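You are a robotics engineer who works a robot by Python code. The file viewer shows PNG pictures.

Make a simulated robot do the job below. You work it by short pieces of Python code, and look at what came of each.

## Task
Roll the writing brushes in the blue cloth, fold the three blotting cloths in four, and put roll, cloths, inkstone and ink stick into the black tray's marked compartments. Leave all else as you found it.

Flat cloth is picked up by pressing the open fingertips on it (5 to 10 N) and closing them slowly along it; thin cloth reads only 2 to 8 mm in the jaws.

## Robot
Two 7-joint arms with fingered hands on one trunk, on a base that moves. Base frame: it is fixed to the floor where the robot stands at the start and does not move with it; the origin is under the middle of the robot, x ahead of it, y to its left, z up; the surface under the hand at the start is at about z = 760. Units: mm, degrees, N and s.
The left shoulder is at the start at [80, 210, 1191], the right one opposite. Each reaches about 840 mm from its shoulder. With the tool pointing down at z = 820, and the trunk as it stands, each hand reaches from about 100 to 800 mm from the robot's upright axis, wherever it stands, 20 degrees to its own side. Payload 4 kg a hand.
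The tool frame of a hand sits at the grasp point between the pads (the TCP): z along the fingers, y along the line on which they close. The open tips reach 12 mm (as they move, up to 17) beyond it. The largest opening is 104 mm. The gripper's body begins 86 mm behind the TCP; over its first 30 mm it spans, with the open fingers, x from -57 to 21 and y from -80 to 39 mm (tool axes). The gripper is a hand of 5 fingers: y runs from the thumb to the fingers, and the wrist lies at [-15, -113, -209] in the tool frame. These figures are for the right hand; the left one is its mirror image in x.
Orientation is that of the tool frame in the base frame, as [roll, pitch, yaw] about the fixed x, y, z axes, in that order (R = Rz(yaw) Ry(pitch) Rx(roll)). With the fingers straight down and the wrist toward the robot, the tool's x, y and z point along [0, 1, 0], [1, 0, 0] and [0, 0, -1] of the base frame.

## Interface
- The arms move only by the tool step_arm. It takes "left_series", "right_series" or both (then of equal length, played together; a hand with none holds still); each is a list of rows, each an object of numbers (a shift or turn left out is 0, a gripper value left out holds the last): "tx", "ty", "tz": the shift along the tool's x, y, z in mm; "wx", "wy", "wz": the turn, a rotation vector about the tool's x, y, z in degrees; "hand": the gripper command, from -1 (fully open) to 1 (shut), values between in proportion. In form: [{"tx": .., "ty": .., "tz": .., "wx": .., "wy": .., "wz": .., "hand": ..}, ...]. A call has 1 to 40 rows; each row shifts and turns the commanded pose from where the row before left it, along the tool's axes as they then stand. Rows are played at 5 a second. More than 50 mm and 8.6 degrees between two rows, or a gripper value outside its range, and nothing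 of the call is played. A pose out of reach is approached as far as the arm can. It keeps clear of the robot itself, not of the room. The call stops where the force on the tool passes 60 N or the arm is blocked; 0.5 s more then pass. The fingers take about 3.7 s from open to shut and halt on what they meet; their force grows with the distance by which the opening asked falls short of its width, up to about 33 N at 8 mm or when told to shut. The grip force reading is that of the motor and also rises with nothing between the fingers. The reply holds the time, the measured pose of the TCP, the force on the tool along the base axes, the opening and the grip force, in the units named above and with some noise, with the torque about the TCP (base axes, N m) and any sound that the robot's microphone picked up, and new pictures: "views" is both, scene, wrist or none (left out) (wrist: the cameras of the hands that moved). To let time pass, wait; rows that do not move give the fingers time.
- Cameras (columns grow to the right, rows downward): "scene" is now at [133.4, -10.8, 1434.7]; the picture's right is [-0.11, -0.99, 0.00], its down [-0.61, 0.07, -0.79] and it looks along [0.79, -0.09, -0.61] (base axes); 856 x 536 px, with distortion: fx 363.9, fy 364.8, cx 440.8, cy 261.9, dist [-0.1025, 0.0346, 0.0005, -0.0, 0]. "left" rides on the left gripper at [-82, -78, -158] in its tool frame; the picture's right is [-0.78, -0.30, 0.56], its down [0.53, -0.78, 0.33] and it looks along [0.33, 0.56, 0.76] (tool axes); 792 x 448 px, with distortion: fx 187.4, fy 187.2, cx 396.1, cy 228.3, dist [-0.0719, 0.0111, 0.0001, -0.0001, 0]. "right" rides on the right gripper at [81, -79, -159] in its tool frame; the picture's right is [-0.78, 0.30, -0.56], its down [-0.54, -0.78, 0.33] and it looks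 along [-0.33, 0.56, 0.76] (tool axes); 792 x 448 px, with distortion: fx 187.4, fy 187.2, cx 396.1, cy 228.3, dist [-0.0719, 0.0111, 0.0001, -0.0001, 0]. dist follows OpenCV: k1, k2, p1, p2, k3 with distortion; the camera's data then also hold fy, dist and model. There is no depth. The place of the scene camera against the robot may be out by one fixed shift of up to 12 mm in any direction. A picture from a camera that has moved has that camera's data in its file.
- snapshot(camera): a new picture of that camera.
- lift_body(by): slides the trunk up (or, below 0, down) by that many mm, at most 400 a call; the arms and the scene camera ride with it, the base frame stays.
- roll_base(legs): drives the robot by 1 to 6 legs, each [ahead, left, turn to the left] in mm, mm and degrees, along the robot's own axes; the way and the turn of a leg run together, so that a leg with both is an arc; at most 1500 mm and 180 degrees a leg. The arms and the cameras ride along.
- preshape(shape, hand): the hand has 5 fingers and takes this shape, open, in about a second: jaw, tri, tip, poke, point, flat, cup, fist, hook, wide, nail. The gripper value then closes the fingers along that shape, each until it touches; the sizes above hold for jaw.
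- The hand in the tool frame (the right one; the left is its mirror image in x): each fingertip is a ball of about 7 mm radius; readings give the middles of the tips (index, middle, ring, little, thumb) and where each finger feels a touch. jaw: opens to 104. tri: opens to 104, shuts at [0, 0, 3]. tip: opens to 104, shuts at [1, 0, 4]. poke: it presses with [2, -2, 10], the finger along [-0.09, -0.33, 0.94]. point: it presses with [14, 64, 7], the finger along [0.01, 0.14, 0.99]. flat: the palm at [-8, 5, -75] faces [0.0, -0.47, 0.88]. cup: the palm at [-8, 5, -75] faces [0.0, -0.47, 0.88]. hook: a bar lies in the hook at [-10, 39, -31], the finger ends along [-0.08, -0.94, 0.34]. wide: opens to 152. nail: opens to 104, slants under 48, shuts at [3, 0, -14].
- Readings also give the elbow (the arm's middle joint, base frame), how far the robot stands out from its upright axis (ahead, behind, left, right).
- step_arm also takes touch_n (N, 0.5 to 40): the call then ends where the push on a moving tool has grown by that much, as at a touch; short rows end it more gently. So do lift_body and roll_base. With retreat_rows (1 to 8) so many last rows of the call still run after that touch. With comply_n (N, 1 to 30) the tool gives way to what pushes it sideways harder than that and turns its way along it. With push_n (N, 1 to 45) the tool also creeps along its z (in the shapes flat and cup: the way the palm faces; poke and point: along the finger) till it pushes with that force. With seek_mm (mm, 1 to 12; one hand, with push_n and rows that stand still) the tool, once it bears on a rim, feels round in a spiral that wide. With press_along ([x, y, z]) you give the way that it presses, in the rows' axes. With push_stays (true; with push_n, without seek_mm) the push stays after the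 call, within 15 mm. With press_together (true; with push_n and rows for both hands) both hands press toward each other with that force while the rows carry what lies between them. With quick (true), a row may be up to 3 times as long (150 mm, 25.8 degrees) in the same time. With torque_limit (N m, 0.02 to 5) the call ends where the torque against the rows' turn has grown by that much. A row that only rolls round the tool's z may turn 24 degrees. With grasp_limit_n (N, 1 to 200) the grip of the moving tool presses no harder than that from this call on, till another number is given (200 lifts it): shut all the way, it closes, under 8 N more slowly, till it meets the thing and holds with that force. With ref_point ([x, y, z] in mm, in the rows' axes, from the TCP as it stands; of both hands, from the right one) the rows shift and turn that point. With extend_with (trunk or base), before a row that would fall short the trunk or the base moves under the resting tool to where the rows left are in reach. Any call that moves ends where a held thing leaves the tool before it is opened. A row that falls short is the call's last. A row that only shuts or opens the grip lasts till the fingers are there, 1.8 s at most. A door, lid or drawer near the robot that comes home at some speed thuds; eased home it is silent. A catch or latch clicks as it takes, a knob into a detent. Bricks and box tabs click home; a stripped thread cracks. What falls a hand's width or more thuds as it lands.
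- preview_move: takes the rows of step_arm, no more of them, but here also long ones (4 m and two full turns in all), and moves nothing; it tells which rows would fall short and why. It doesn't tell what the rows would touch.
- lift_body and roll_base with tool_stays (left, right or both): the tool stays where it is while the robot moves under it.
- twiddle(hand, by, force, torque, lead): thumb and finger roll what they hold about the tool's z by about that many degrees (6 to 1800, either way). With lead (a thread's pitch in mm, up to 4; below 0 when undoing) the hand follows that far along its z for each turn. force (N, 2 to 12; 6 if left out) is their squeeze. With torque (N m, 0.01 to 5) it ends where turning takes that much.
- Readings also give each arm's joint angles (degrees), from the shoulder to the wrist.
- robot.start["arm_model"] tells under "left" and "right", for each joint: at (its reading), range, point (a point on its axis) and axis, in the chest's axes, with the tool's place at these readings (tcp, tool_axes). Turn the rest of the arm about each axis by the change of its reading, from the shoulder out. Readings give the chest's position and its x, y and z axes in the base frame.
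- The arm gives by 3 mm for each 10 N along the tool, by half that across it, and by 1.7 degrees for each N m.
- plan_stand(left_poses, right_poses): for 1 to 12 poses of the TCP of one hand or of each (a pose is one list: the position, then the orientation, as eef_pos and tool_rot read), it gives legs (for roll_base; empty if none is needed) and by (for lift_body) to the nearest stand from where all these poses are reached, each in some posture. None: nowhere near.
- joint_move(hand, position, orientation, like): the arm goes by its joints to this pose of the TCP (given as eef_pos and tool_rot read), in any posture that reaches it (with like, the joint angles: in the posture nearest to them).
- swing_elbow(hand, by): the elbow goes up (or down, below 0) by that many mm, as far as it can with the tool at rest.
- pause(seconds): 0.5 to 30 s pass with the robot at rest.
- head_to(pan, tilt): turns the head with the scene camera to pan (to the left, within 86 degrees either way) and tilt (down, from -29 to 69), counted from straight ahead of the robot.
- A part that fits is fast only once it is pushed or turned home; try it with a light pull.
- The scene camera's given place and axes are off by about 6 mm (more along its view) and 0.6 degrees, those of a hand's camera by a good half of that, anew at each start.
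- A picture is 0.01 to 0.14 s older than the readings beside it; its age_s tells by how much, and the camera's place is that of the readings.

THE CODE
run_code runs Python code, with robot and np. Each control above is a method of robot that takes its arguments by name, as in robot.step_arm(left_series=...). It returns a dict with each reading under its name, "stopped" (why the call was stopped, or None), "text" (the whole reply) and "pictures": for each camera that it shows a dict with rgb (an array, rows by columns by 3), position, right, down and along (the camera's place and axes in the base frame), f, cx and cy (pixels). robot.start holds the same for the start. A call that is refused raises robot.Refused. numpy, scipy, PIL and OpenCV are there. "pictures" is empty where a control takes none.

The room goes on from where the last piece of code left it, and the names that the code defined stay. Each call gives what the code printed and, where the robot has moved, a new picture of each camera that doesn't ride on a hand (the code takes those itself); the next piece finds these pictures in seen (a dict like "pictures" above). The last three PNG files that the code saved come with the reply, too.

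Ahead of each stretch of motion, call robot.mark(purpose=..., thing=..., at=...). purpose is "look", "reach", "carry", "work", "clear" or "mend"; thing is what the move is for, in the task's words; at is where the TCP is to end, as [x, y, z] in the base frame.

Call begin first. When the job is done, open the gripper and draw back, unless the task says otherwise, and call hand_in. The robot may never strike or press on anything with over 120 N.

Request:
begin()

```text
The code runs in /workdir/runs/start0.
t: 0.0
left_eef_pos: [436.3, 196.1, 975.6]
left_tool_rot: [-180.0, 0.1, 89.9]
left_wrist_force: [0.0, 0.0, 0.0]
left_moment: [0.0, 0.0, 0.0]
left_opening: 103.6
left_gripper_force: 0.0
left_shape: jaw
left_fingertips: [[-5.7, 57.5, 3.5], [11.1, 59.7, 4.3], [27.8, 60.1, 0.7], [43.5, 57.2, -19.1], [-0.2, -59.5, 1.2]]
left_joint angles: [57.9, 57.0, -72.0, 125.2, 39.3, -97.6, 45.5]
left_elbow: [196.0, 430.0, 1022.1]
right_eef_pos: [505.6, -217.7, 930.7]
right_tool_rot: [-179.9, 0.0, 90.0]
right_wrist_force: [0.0, 0.0, 0.0]
right_moment: [0.0, 0.0, 0.0]
right_opening: 103.6
right_gripper_force: 0.0
right_shape: jaw
right_fingertips: [[6.6, 57.8, 2.9], [-10.6, 58.7, 3.9], [-28.3, 59.5, 0.2], [-42.6, 56.5, -18.9], [0.8, -59.3, 2.0]]
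right_joint angles: [-1.2, 26.4, 6.6, 109.3, 0.5, -98.6, -5.5]
right_elbow: [195.0, -205.0, 913.0]
trunk travel left (down, up): [-566.0, 274.0]
robot x, y, heading: [-1.0, 2.3, 0.2]
stands out: [580.0, 270.0, 510.0, 280.0]
chest position: [2.6, 0.5, 1190.7]
chest axes: [[1.0, 0.0, -0.0023], [0.0, 1.0, -0.0004], [0.0023, 0.0004, 1.0]]
head pan, tilt: [-6.5, 37.5]
at 0 s; pictures: scene
```

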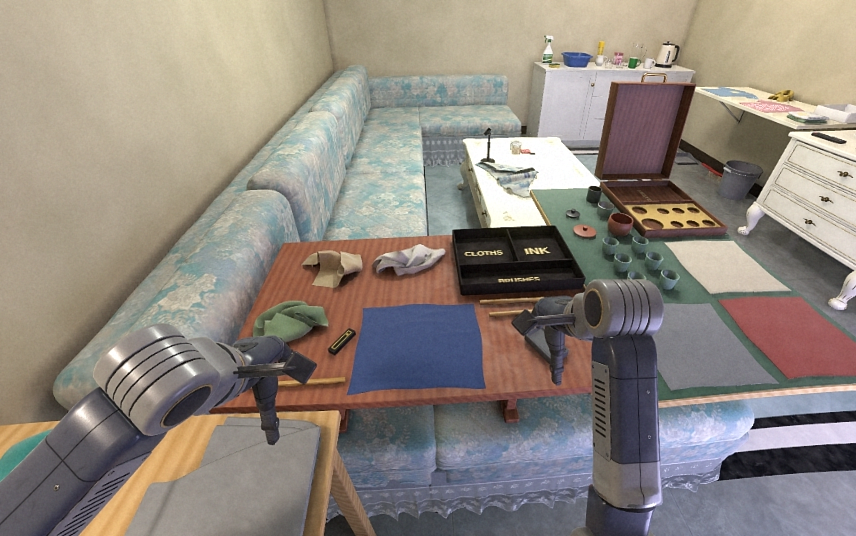

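```python
import numpy as np, cv2, json
from PIL import Image
print(robot.start.keys())
p=robot.start['pictures']['scene']
print({k:v for k,v in p.items() if k!='rgb'})
im=Image.fromarray(p['rgb'])
im.crop((200,200,680,450)).resize((1680,875),Image.LANCZOS).save('a.png')
for c in ['left','right']:
    r=robot.snapshot(camera=c)
    q=r['pictures'][c]
    print({k:v for k,v in q.items() if k!='rgb'})
    Image.fromarray(q['rgb']).resize((1584,896),Image.LANCZOS).save(c+'.png')
print(robot.start['arm_model'])
```

```text
dict_keys(['stopped', 'text', 't', 'left_eef_pos', 'left_tool_rot', 'left_wrist_force', 'left_moment', 'left_opening', 'left_gripper_force', 'left_shape', 'left_fingertips', 'left_joint angles', 'left_elbow', 'right_eef_pos', 'right_tool_rot', 'right_wrist_force', 'right_moment', 'right_opening', 'right_gripper_force', 'right_shape', 'right_fingertips', 'right_joint angles', 'right_elbow', 'trunk travel left (down, up)', 'robot x, y, heading', 'stands out', 'chest position', 'chest axes', 'head pan, tilt', 'pictures', 'arm_model'])
{'position': array([ 133.4,  -10.8, 1434.7]), 'right': array([-1.134e-01, -9.935e-01,  7.000e-04]), 'down': array([-0.6067,  0.0687, -0.792 ]), 'along': array([ 0.7868, -0.0902, -0.6105]), 'f': 363.9, 'cx': 440.8, 'cy': 261.9, 'fy': 364.8, 'dist': array([-0.1025,  0.0346,  0.0005, -0.    ,  0.    ]), 'model': 'radial', 'age_s': 0.11}
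{'position': array([ 358. ,  114.6, 1133.5]), 'right': array([-0.2962, -0.7767, -0.556 ]), 'down': array([-0.776 ,  0.535 , -0.3339]), 'along': array([ 0.5568,  0.3326, -0.7611]), 'f': 187.4, 'cx': 396.1, 'cy': 228.3, 'fy': 187.2, 'dist': array([-0.0719,  0.0111,  0.0001, -0.0001,  0.    ]), 'model': 'radial', 'age_s': 0.123}
{'position': array([ 428. , -136.1, 1089.4]), 'right': array([ 0.2962, -0.7758,  0.5572]), 'down': array([-0.7765, -0.5353, -0.3325]), 'along': array([ 0.5562, -0.3342, -0.7609]), 'f': 187.4, 'cx': 396.1, 'cy': 228.3, 'fy': 187.2, 'dist': array([-0.0719,  0.0111,  0.0001, -0.0001,  0.    ]), 'model': 'radial', 'age_s': 0.12}
{'left': {'at': [57.87, 56.97, -72.02, 125.25, 39.33, -97.65, 45.45], 'range': [[-107.0, 107.0], [-66.0, 124.0], [-147.0, 147.0], [2.0, 147.0], [-164.0, 164.0], [-115.0, 115.0], [-172.0, 172.0]], 'point': [[77.1, 209.4, 70.4], [77.3, 209.5, 0.4], [117.5, 273.4, -48.6], [193.5, 429.8, -168.0], [221.3, 354.5, -111.5], [317.6, 210.4, -4.1], [360.0, 210.3, -59.8]], 'axis': [[-0.0023, -0.0004, 1.0], [0.8468, -0.5319, 0.0017], [-0.4472, -0.7102, 0.5437], [-0.0126, -0.6028, -0.7978], [-0.4723, 0.7068, -0.5266], [-0.5683, -0.7009, -0.431], [-0.605, 0.0008, 0.7963]], 'slides': [False, False, False, False, False, False, False], 'tcp': [431.9, 195.2, -212.9], 'tool_axes': [[0.0012, 1.0, -0.0002], [1.0, -0.0012, 0.0039], [0.0039, -0.0002, -1.0]]}, 'right': {'at': [-1.21, 26.38, 6.65, 109.28, 0.52, -98.59, -5.48], 'range': [[-107.0, 107.0], [-66.0, 124.0], [-147.0, 147.0], [2.0, 147.0], [-164.0, 164.0], [-115.0, 115.0], [-172.0, 172.0]], 'point': [[77.1, -210.6, 70.2], [77.3, -210.5, 0.2], [117.4, -209.6, -80.4], [193.3, -205.7, -277.1], [245.6, -214.3, -194.6], [387.1, -233.7, -49.0], [429.4, -233.6, -104.8]], 'axis': [[0.0023, 0.0004, -1.0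], [0.0211, -0.9998, -0.0004], [0.4462, 0.0098, -0.8949], [-0.0825, -0.9952, -0.052], [0.6938, -0.0949, 0.7139], [-0.076, -0.9954, -0.0584], [0.6045, 0.0006, -0.7966]], 'slides': [False, False, False, False, False, False, False], 'tcp': [501.3, -218.5, -257.8], 'tool_axes': [[-0.0001, 1.0, 0.0007], [1.0, 0.0001, 0.0034], [0.0034, 0.0007, -1.0]]}}
at 0 s; pictures: a.png, left.png, right.png
```

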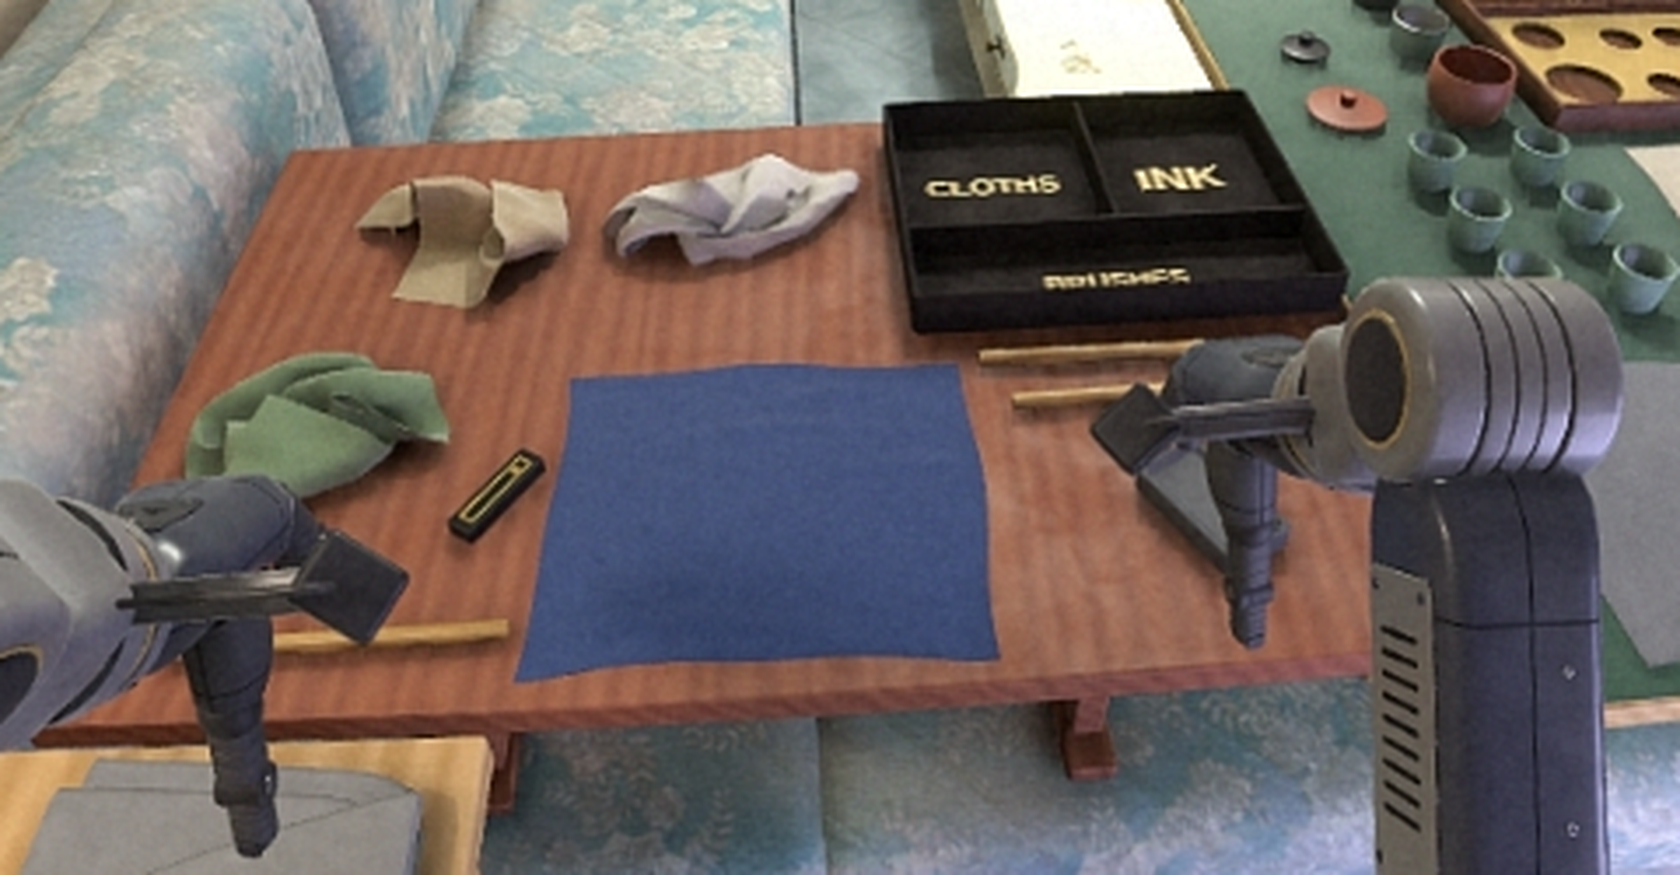

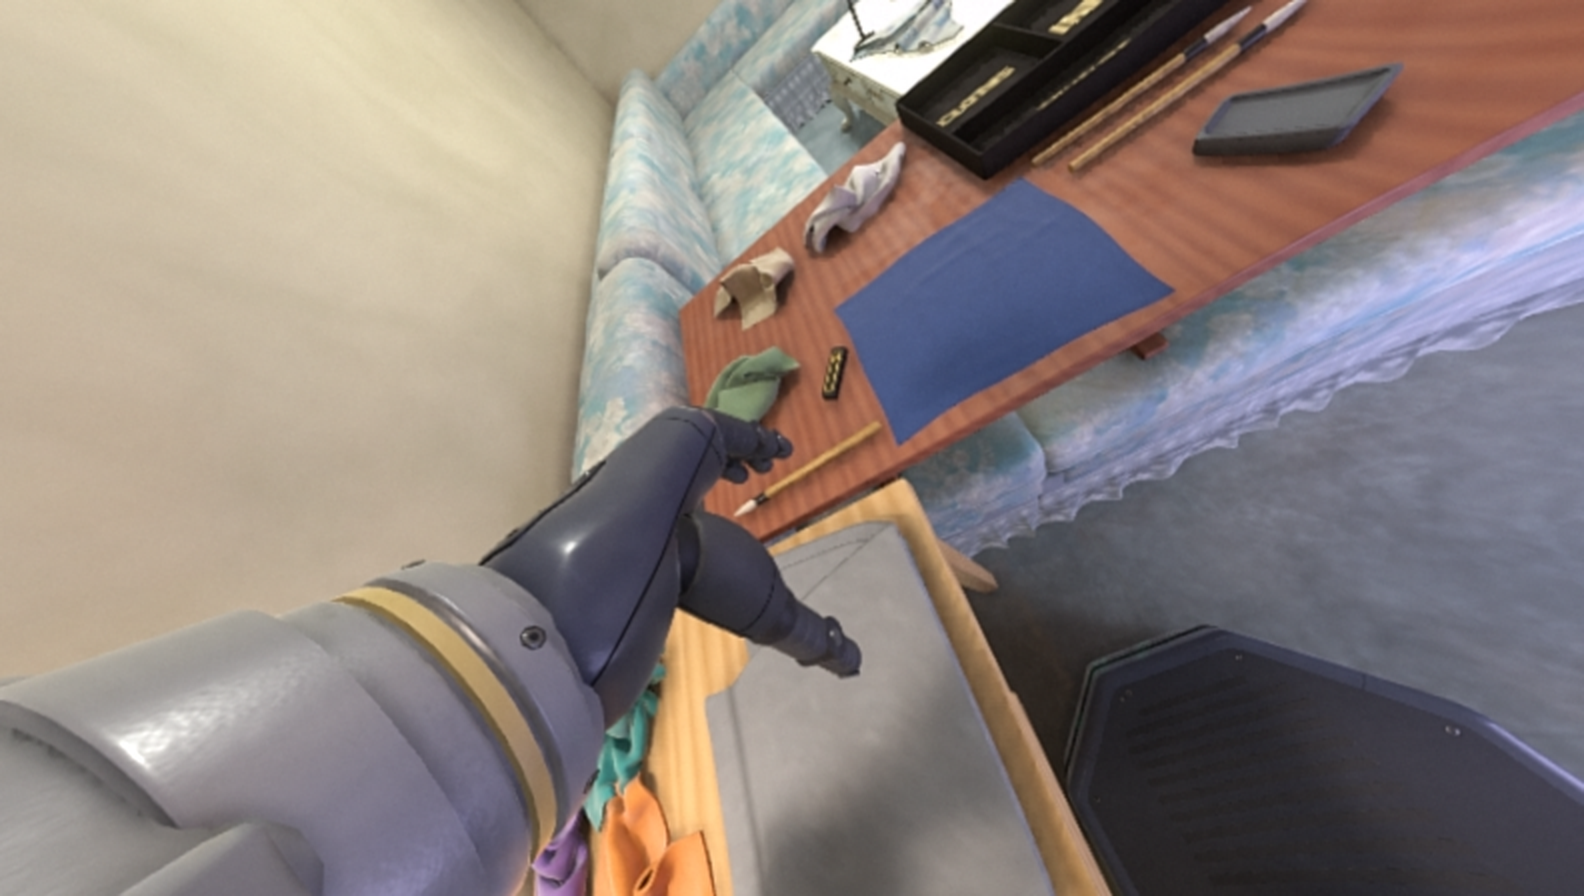

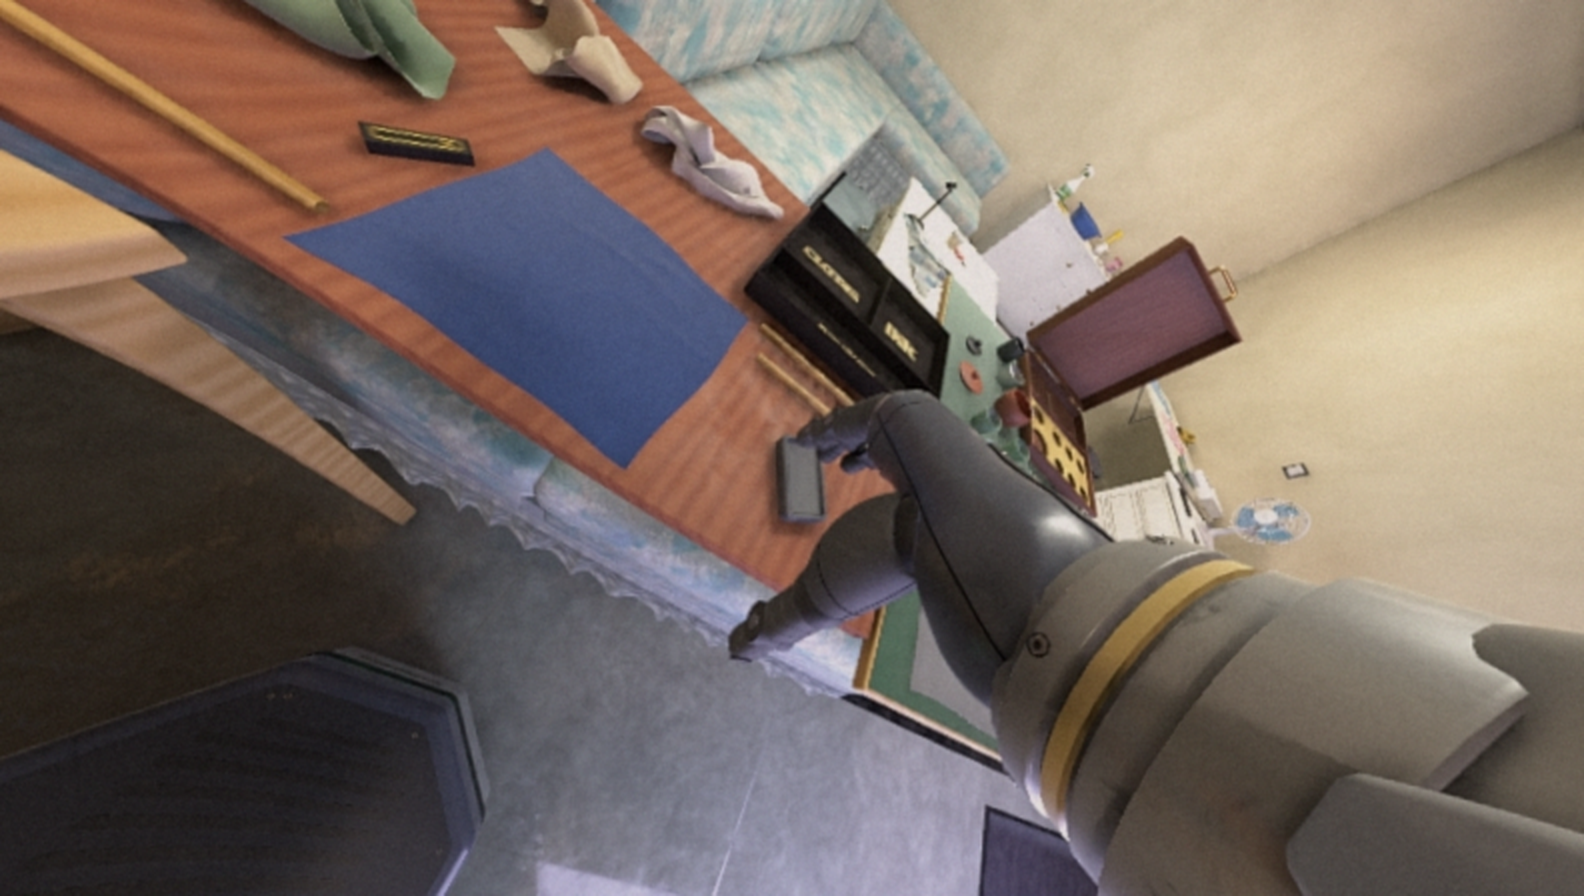

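```python
from scipy.spatial.transform import Rotation as Rot
from PIL import ImageDraw
def K(p): return np.array([[p['f'],0,p['cx']],[0,p.get('fy',p['f']),p['cy']],[0,0,1.]])
def Rc(p):
    M=np.array([p['right'],p['down'],p['along']],float)
    U,_,V=np.linalg.svd(M); return U@V
def ray(p,u,v):
    n=cv2.undistortPointsIter(np.array([[[u,v]]],float),K(p),np.array(p['dist'],float),None,None,(cv2.TERM_CRITERIA_COUNT|cv2.TERM_CRITERIA_EPS,100,1e-9))[0,0]
    d=Rc(p).T@np.array([n[0],n[1],1.]); return np.array(p['position'],float),d/np.linalg.norm(d)
def onz(p,u,v,z):
    o,d=ray(p,u,v); return o+d*(z-o[2])/d[2]
def proj(p,P):
    P=np.asarray(P,float).reshape(-1,3); q=(P-p['position'])@Rc(p).T
    x=q[:,0]/q[:,2]; y=q[:,1]/q[:,2]; k1,k2,p1,p2,k3=p['dist']; r2=x*x+y*y
    s=1+k1*r2+k2*r2**2+k3*r2**3
    xd=x*s+2*p1*x*y+p2*(r2+2*x*x); yd=y*s+p1*(r2+2*y*y)+2*p2*x*y
    uv=np.c_[p['f']*xd+p['cx'],p.get('fy',p['f'])*yd+p['cy']]
    uv[q[:,2]<=1]=-1e4
    return uv
def tri(obs):
    A=np.zeros((3,3));b=np.zeros(3);rs=[]
    for p,u,v in obs:
        o,d=ray(p,u,v);M=np.eye(3)-np.outer(d,d);A+=M;b+=M@o;rs.append((o,M))
    X=np.linalg.solve(A,b); return X,[round(float(np.linalg.norm(M@(X-o))),1) for o,M in rs]
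def top(p,x0,x1,y0,y1,z,s=1.5,grid=50,gain=1.0):
    # picture up = +x, picture left = +y
    xs=np.arange(x1,x0,-1/s); ys=np.arange(y1,y0,-1/s)
    Y,X=np.meshgrid(ys,xs); uv=proj(p,np.c_[X.ravel(),Y.ravel(),np.full(X.size,z)])
    im=cv2.remap(p['rgb'],uv[:,0].reshape(X.shape).astype('f4'),uv[:,1].reshape(X.shape).astype('f4'),cv2.INTER_CUBIC)
    if gain!=1: im=(255*(im/255.)**(1/gain)).astype('u1')
    I=Image.fromarray(im); D=ImageDraw.Draw(I,'RGBA')
    if grid:
        for x in range(int(np.ceil(x0/grid))*grid,int(x1)+1,grid):
            D.line([(0,(x1-x)*s),(I.width,(x1-x)*s)],fill=(255,255,255,60)); D.text((2,(x1-x)*s),str(x),fill=(255,255,0,255))
        for y in range(int(np.ceil(y0/grid))*grid,int(y1)+1,grid):
            D.line([((y1-y)*s,0),((y1-y)*s,I.height)],fill=(255,255,255,60)); D.text(((y1-y)*s+2,2),str(y),fill=(255,255,0,255))
    return I
def snap(c): return robot.snapshot(camera=c)['pictures'][c]
S0=snap('scene');L0=snap('left');R0=snap('right')
def sc(u,v): return (200+(u+.5)/3.5-.5,200+(v+.5)/3.5-.5)
def h(u,v): return ((u+.5)/2-.5,(v+.5)/2-.5)
for n,s_,l,r in [('nl',(515,683),(898,445),(284,237)),('nr',(1000,659),(1174,290),(625,468)),('fl',(571,379),(834,309),(548,149)),('fr',(958,365),(1022,179),(748,320))]:
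    print(n,tri([(S0,*sc(*s_)),(L0,*h(*l)),(R0,*h(*r))]),tri([(L0,*h(*l)),(R0,*h(*r))]))
top(S0,380,1150,-600,600,760,1.4).save('a.png')
```

```text
nl (array([570.11535964, 145.68395374, 760.88710693]), [10.4, 10.7, 3.7]) (array([573.57535754, 155.79646367, 750.21028658]), [4.5, 4.5])
nr (array([ 558.50972312, -143.27850495,  749.36842641]), [14.4, 9.7, 8.1]) (array([ 555.9258208 , -136.15053206,  747.58628176]), [5.0, 5.0])
fl (array([825.44758446, 125.12495538, 757.25854091]), [11.3, 10.4, 4.2]) (array([829.24967789, 132.36812586, 750.86494549]), [5.2, 5.2])
fr (array([ 818.03532699, -165.92324865,  744.29604052]), [14.1, 11.4, 9.8]) (array([ 804.74081581, -156.13318375,  750.98065878]), [7.3, 7.3])
at 0 s; pictures: a.png
```

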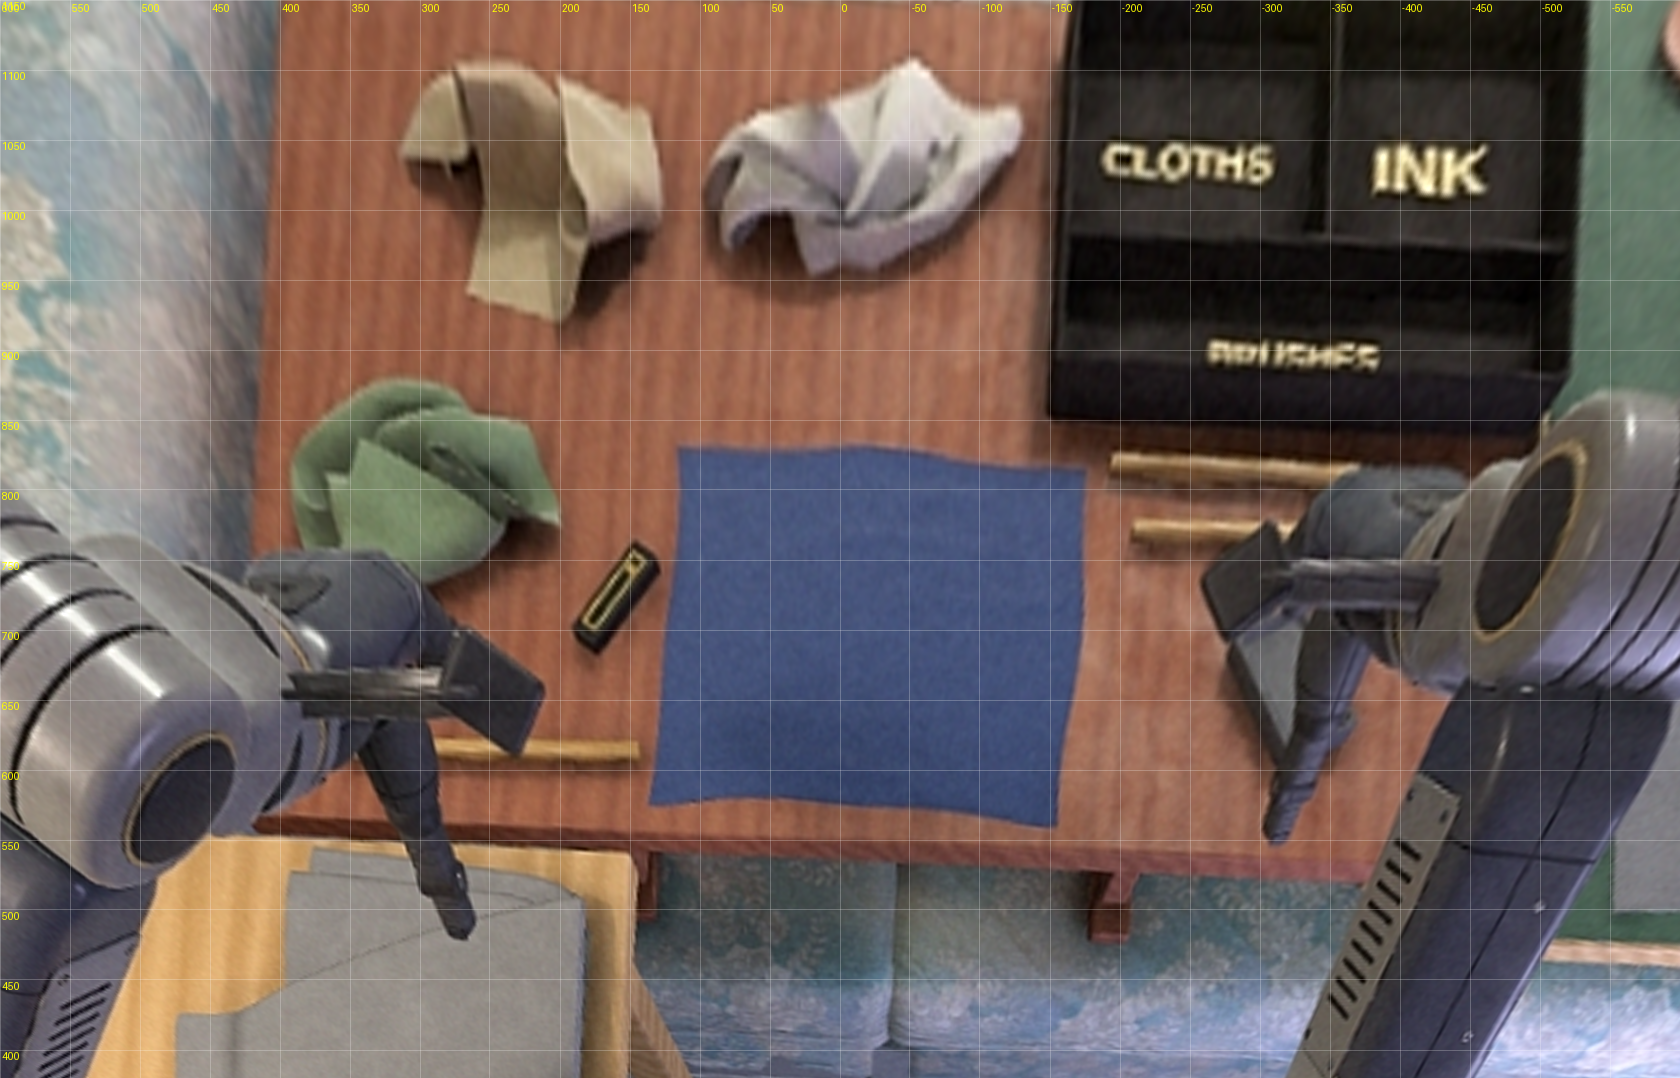

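```python
top(L0,-100,1150,-700,700,755,1.0).save('a.png')
top(R0,-100,1150,-700,700,755,1.0).save('b.png')
# wooden table corner
print(tri([(S0,339,412),(L0,*h(905,478)),(R0,*h(186,258))]))
print('leg foot',tri([(L0,*h(992,588)),(R0,*h(410,520))]))
print('base corner',tri([(L0,*h(1208,626)),(R0,*h(460,690))]))
print('base corner',tri([(L0,*h(1090,668)),(R0,*h(340,648))]))
```

```text
(array([529.42824306, 156.69353428, 760.79205266]), [10.0, 9.6, 1.2])
leg foot (array([ 493.4871459 ,  223.92001507, -140.49106373]), [11.7, 11.7])
base corner (array([ 250.87252387, -105.46303925,  107.64147533]), [14.2, 14.2])
base corner (array([243.29615897, 113.50375802,  36.33092218]), [9.3, 9.3])
at 0 s; pictures: a.png, b.png
```

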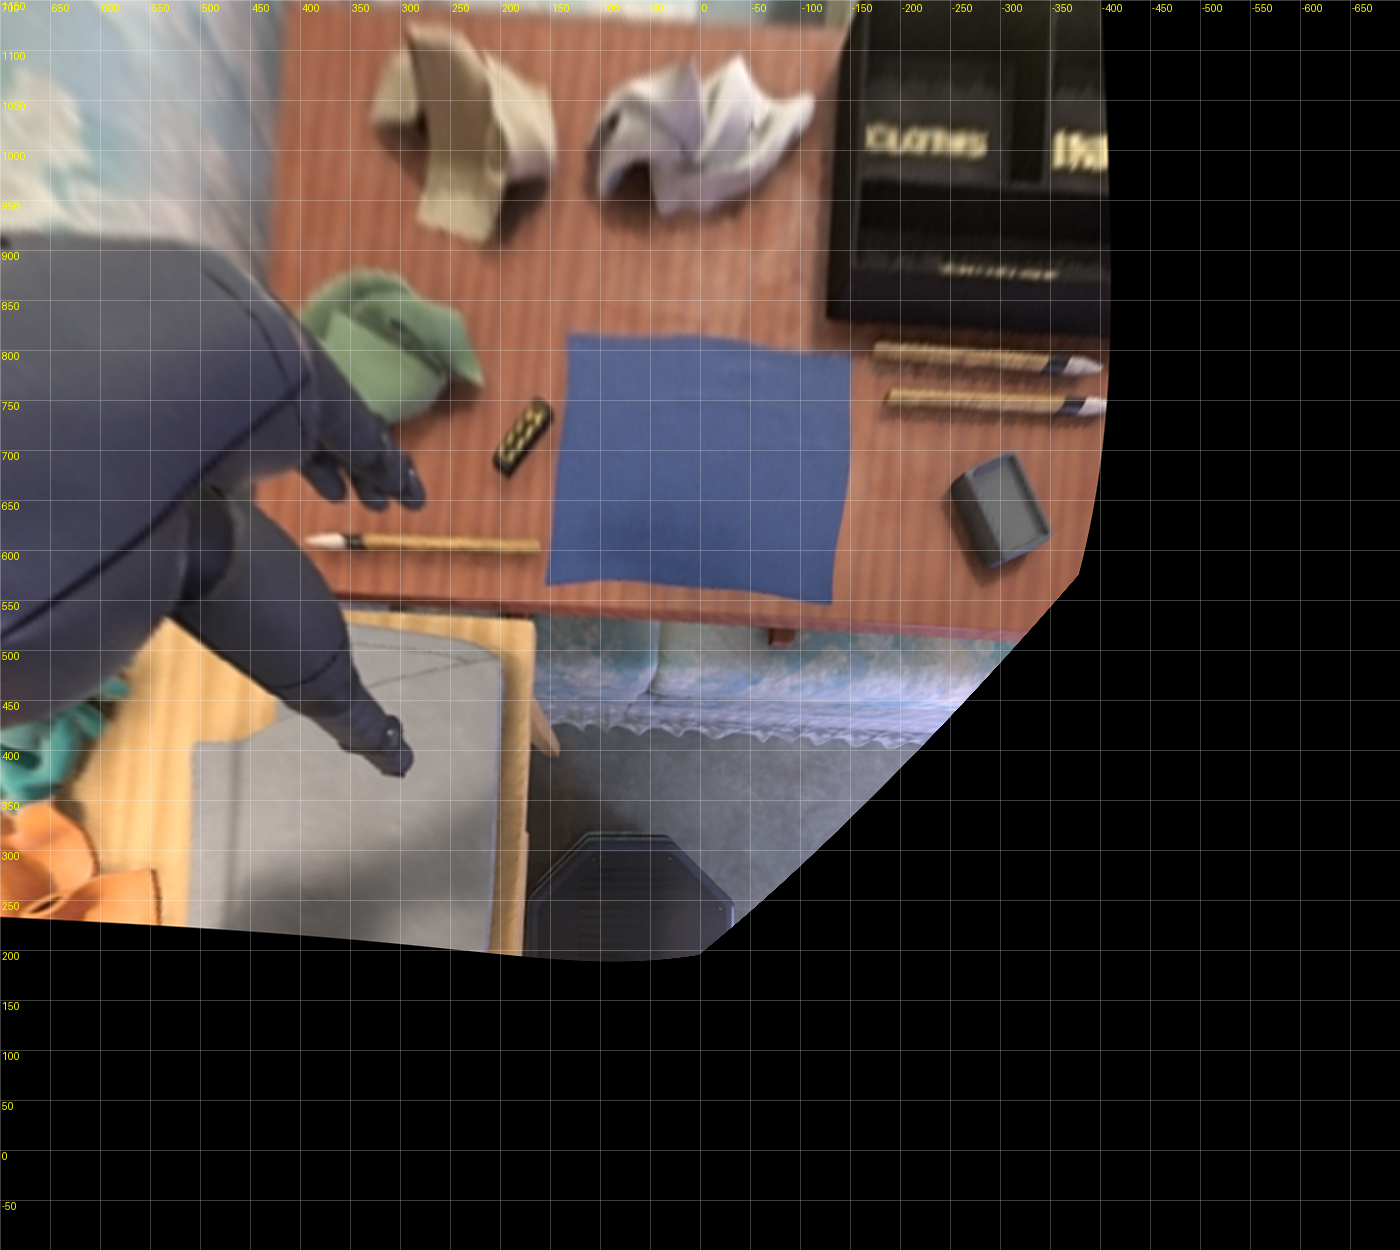

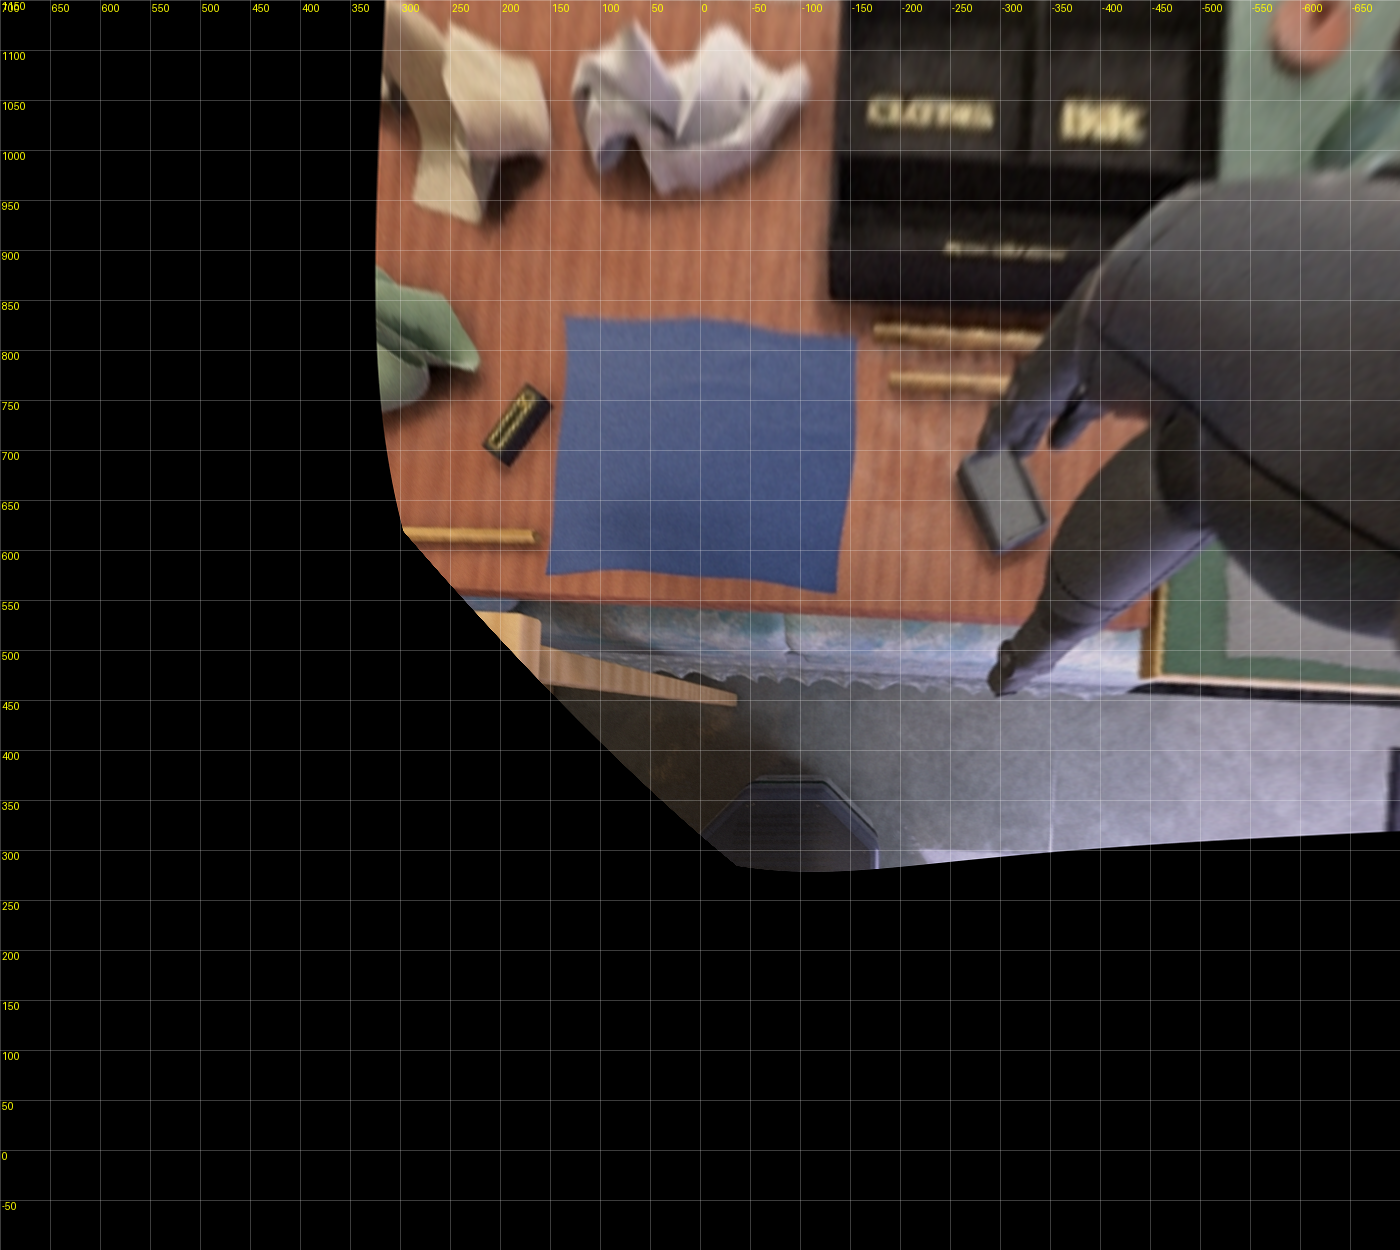

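```python
robot.mark(purpose='look',thing='table and room for the base',at=[436,196,976])
r=robot.head_to(pan=0,tilt=57)
print(r['text'])
S1=r['pictures']['scene']
print({k:v for k,v in S1.items() if k!='rgb'})
def Rt(r,s): return Rot.from_euler('xyz',r[s+'_tool_rot'],degrees=True).as_matrix()
def tips(r,s): return np.array(r[s+'_eef_pos'])+np.array(r[s+'_fingertips'])@Rt(r,s).T
def avg(c,n=6):
    ps=[snap(c) for _ in range(n)]
    p=dict(ps[-1]); p['rgb']=np.mean([q['rgb'] for q in ps],0).round().astype('u1'); return p
S1=avg('scene')
I=Image.fromarray(S1['rgb']).resize((1712,1072),Image.LANCZOS);D=ImageDraw.Draw(I)
for s in['left','right']:
    for u,v in proj(S1,tips(r,s)): D.ellipse([2*u-2,2*v-2,2*u+4,2*v+4],fill='red')
I.save('a.png')
```

```text
t: 1.2
left_eef_pos: [436.3, 196.1, 975.4]
left_tool_rot: [-179.9, 0.1, 89.9]
left_wrist_force: [-0.4, 0.1, -0.1]
left_moment: [-0.01, -0.07, -0.01]
left_opening: 103.6
left_gripper_force: 0.0
left_shape: jaw
left_fingertips: [[-5.7, 57.5, 3.5], [11.1, 59.7, 4.3], [27.8, 60.1, 0.7], [43.5, 57.2, -19.1], [-0.2, -59.5, 1.2]]
left_joint angles: [57.9, 56.9, -72.0, 125.2, 39.4, -97.6, 45.4]
left_elbow: [196.0, 430.0, 1022.1]
right_eef_pos: [505.5, -217.6, 930.8]
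right_tool_rot: [-179.9, 0.0, 90.0]
right_wrist_force: [0.1, -0.4, -0.2]
right_moment: [-0.02, -0.08, 0.09]
right_opening: 103.6
right_gripper_force: 0.0
right_shape: jaw
right_fingertips: [[6.6, 57.8, 2.9], [-10.6, 58.7, 3.9], [-28.3, 59.5, 0.2], [-42.6, 56.5, -18.9], [0.8, -59.3, 2.0]]
right_joint angles: [-1.2, 26.4, 6.6, 109.3, 0.5, -98.7, -5.5]
right_elbow: [196.0, -205.0, 913.0]
trunk travel left (down, up): [-566.0, 274.0]
robot x, y, heading: [-1.0, 2.3, 0.2]
stands out: [580.0, 270.0, 510.0, 280.0]
chest position: [2.6, 0.5, 1190.7]
chest axes: [[1.0, 0.0, -0.0023], [0.0, 1.0, -0.0005], [0.0023, 0.0005, 1.0]]
head pan, tilt: [0.0, 56.9]
{'position': array([1.1310e+02, 7.0000e-01, 1.4039e+03]), 'right': array([ 1.e-04, -1.e+00,  5.e-04]), 'down': array([-8.386e-01, -3.000e-04, -5.447e-01]), 'along': array([ 5.447e-01, -3.000e-04, -8.386e-01]), 'f': 363.9, 'cx': 440.8, 'cy': 261.9, 'fy': 364.8, 'dist': array([-0.1025,  0.0346,  0.0005, -0.    ,  0.    ]), 'model': 'radial', 'age_s': 0.14}
at 1 s; pictures: scene, a.png
```

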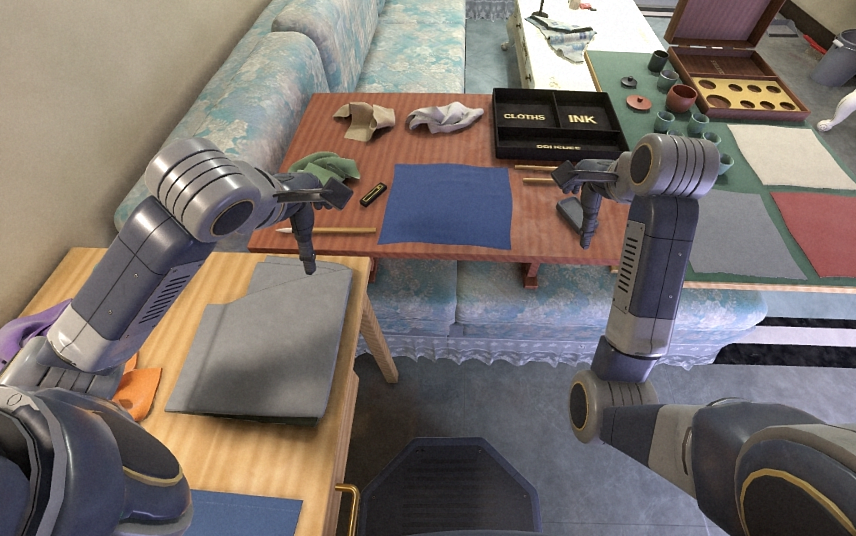

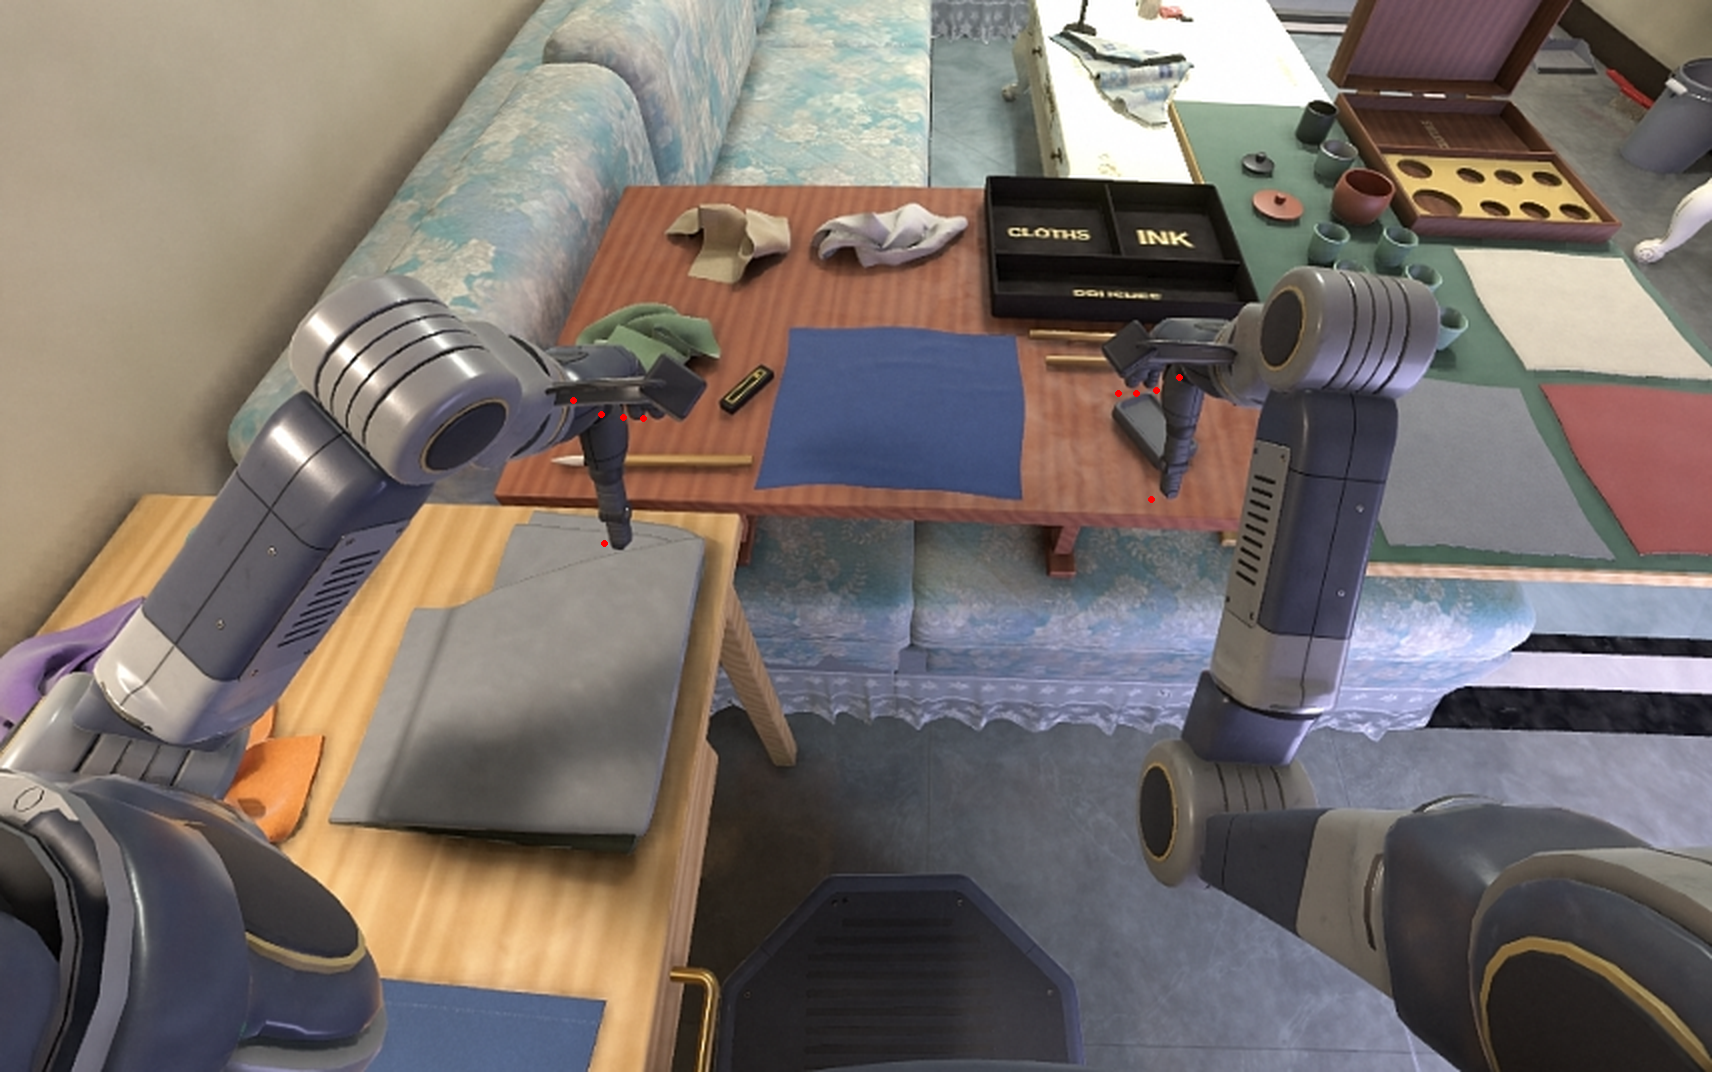

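```python
for n,u,v,z in [('leg',393,382,0),('legL',388,382,0),('legR',398,380,0),('skirt',470,364,0),('skirt',600,366,0),('skirt',420,362,0),('baseFL',416,438,100),('baseFR',484,438,100),('baseL',361,490,100),('baseR',538,490,100),('handle',358,490,700),('edge',345,440,755),('edge',368,258,755)]:
    print(n,onz(S1,u,v,z).round())
L0=avg('left');R0=avg('right');st=r
def zoom(p,u,v,w=30,k=8,marks=()):
    I=Image.fromarray(p['rgb']).crop((u-w,v-w,u+w,v+w)).resize((2*w*k,2*w*k),Image.BICUBIC)
    I=Image.fromarray((255*(np.array(I)/255.)**0.7).astype('u1'));D=ImageDraw.Draw(I,'RGBA')
    for t in range((u-w)//10*10+10,u+w,10): D.line([((t-u+w+.5)*k,0),((t-u+w+.5)*k,8)],fill='yellow');D.text(((t-u+w+.5)*k,9),str(t),fill='yellow')
    for t in range((v-w)//10*10+10,v+w,10): D.line([(0,(t-v+w+.5)*k),(8,(t-v+w+.5)*k)],fill='yellow');D.text((10,(t-v+w+.5)*k-5),str(t),fill='yellow')
    for a,b in marks: D.ellipse([(a-u+w+.5)*k-3,(b-v+w+.5)*k-3,(a-u+w+.5)*k+3,(b-v+w+.5)*k+3],fill='red')
    return I
def grid(ims,n):
    w=max(i.width for i in ims);h_=max(i.height for i in ims);G=Image.new('RGB',(w*n,h_*((len(ims)+n-1)//n)))
    for i,m in enumerate(ims): G.paste(m,(i%n*w,i//n*h_))
    return G
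tl=tips(st,'left');tr=tips(st,'right')
grid([zoom(S1,308,262,marks=proj(S1,tl)),zoom(L0,415,325,marks=proj(L0,tl)),zoom(L0,380,225,marks=proj(L0,tl)),zoom(S1,583,240,marks=proj(S1,tr)),zoom(R0,378,320,marks=proj(R0,tr)),zoom(R0,410,225,marks=proj(R0,tr))],3).save('a.png')
```

```text
leg [478. 183.   0.]
legL [478. 202.   0.]
legR [486. 164.   0.]
skirt [ 549. -114.    0.]
skirt [ 534. -632.    0.]
skirt [557.  82.   0.]
baseFL [267.  82. 100.]
baseFR [ 266. -143.  100.]
baseL [111. 250. 100.]
baseR [ 110. -304.  100.]
handle [112. 140. 700.]
edge [185. 159. 755.]
edge [545. 157. 755.]
at 1 s; pictures: a.png
```

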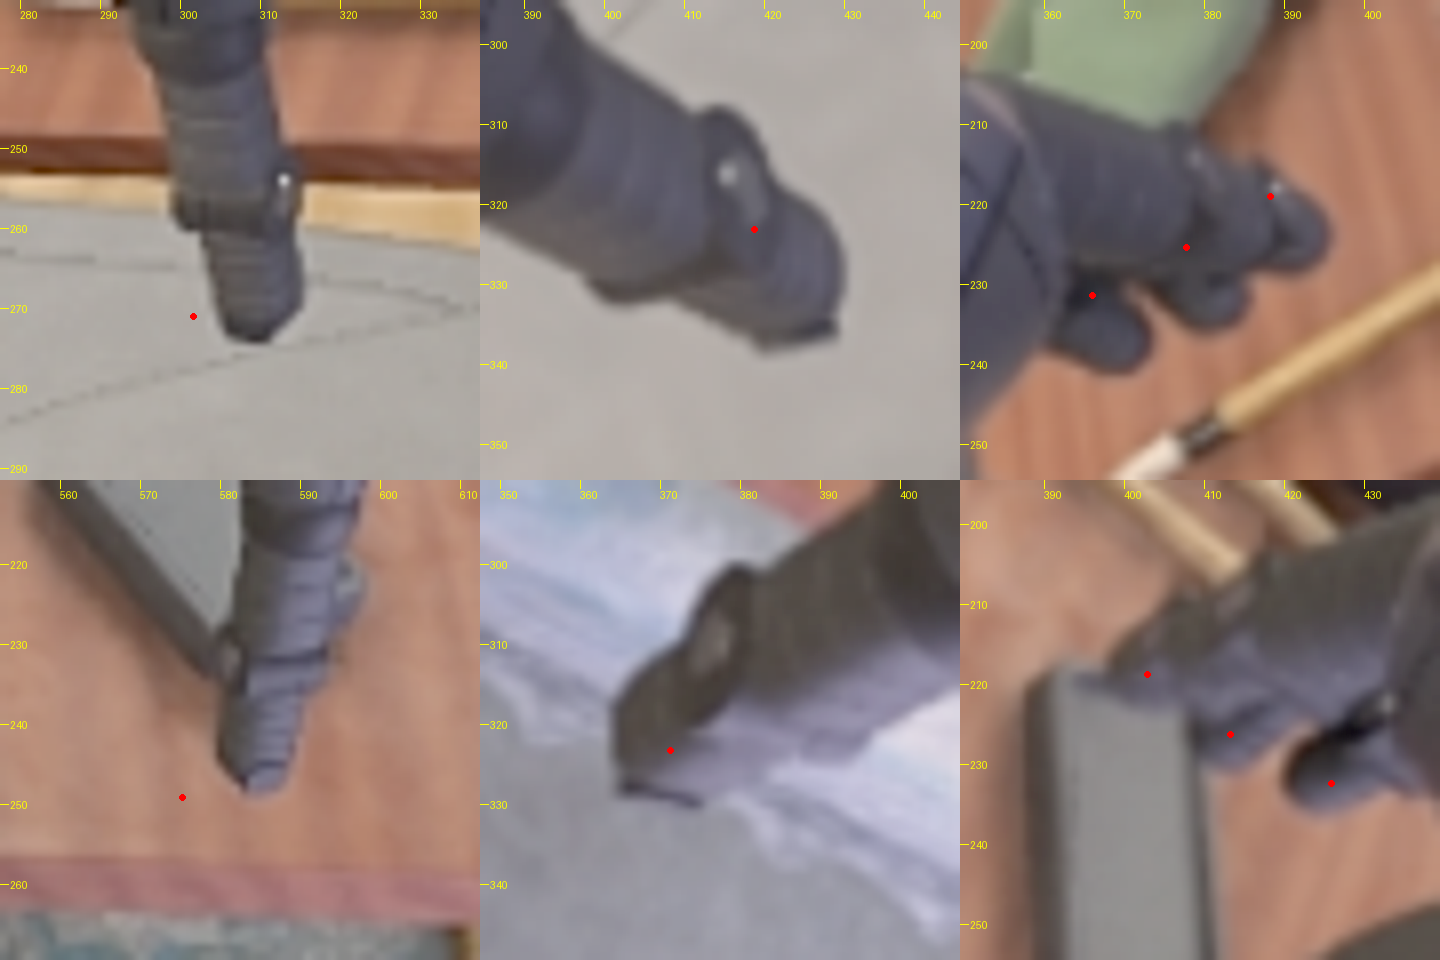

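```python
st0=st
robot.mark(purpose='reach',thing='writing brushes',at=[725,-250,931])
r=robot.roll_base(legs=[[220,-30,0]])
print(r['text']); st1=r
S2=avg('scene');L2=avg('left');R2=avg('right')
Image.fromarray(S2['rgb']).resize((1712,1072),Image.LANCZOS).save('a.png')
Image.fromarray(L2['rgb']).resize((1584,896),Image.LANCZOS).save('b.png')
Image.fromarray(R2['rgb']).resize((1584,896),Image.LANCZOS).save('c.png')
```

```text
t: 3.7
left_eef_pos: [659.2, 165.2, 975.5]
left_tool_rot: [-179.9, 0.1, 89.9]
left_wrist_force: [1.2, 0.0, 0.1]
left_moment: [-0.04, 0.24, 0.0]
left_opening: 103.6
left_gripper_force: 0.1
left_shape: jaw
left_fingertips: [[-5.7, 57.5, 3.5], [11.1, 59.7, 4.3], [27.8, 60.1, 0.7], [43.5, 57.2, -19.1], [-0.2, -59.5, 1.2]]
left_joint angles: [57.9, 56.9, -72.0, 125.2, 39.4, -97.7, 45.4]
left_elbow: [419.0, 399.0, 1022.0]
right_eef_pos: [728.4, -248.4, 930.9]
right_tool_rot: [-179.9, 0.0, 90.0]
right_wrist_force: [1.2, -0.1, 0.6]
right_moment: [0.03, 0.16, 0.1]
right_opening: 103.6
right_gripper_force: 0.1
right_shape: jaw
right_fingertips: [[6.6, 57.8, 2.9], [-10.6, 58.7, 3.9], [-28.3, 59.5, 0.2], [-42.6, 56.5, -18.9], [0.8, -59.3, 2.0]]
right_joint angles: [-1.2, 26.4, 6.6, 109.3, 0.5, -98.7, -5.5]
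right_elbow: [419.0, -236.0, 913.0]
trunk travel left (down, up): [-566.0, 274.0]
robot x, y, heading: [223.0, -31.9, 0.1]
stands out: [580.0, 270.0, 500.0, 280.0]
chest position: [225.7, -30.3, 1190.7]
chest axes: [[1.0, 0.0, -0.0023], [0.0, 1.0, -0.0004], [0.0023, 0.0004, 1.0]]
head pan, tilt: [0.0, 56.9]
at 4 s; pictures: scene, a.png, b.png, c.png
```

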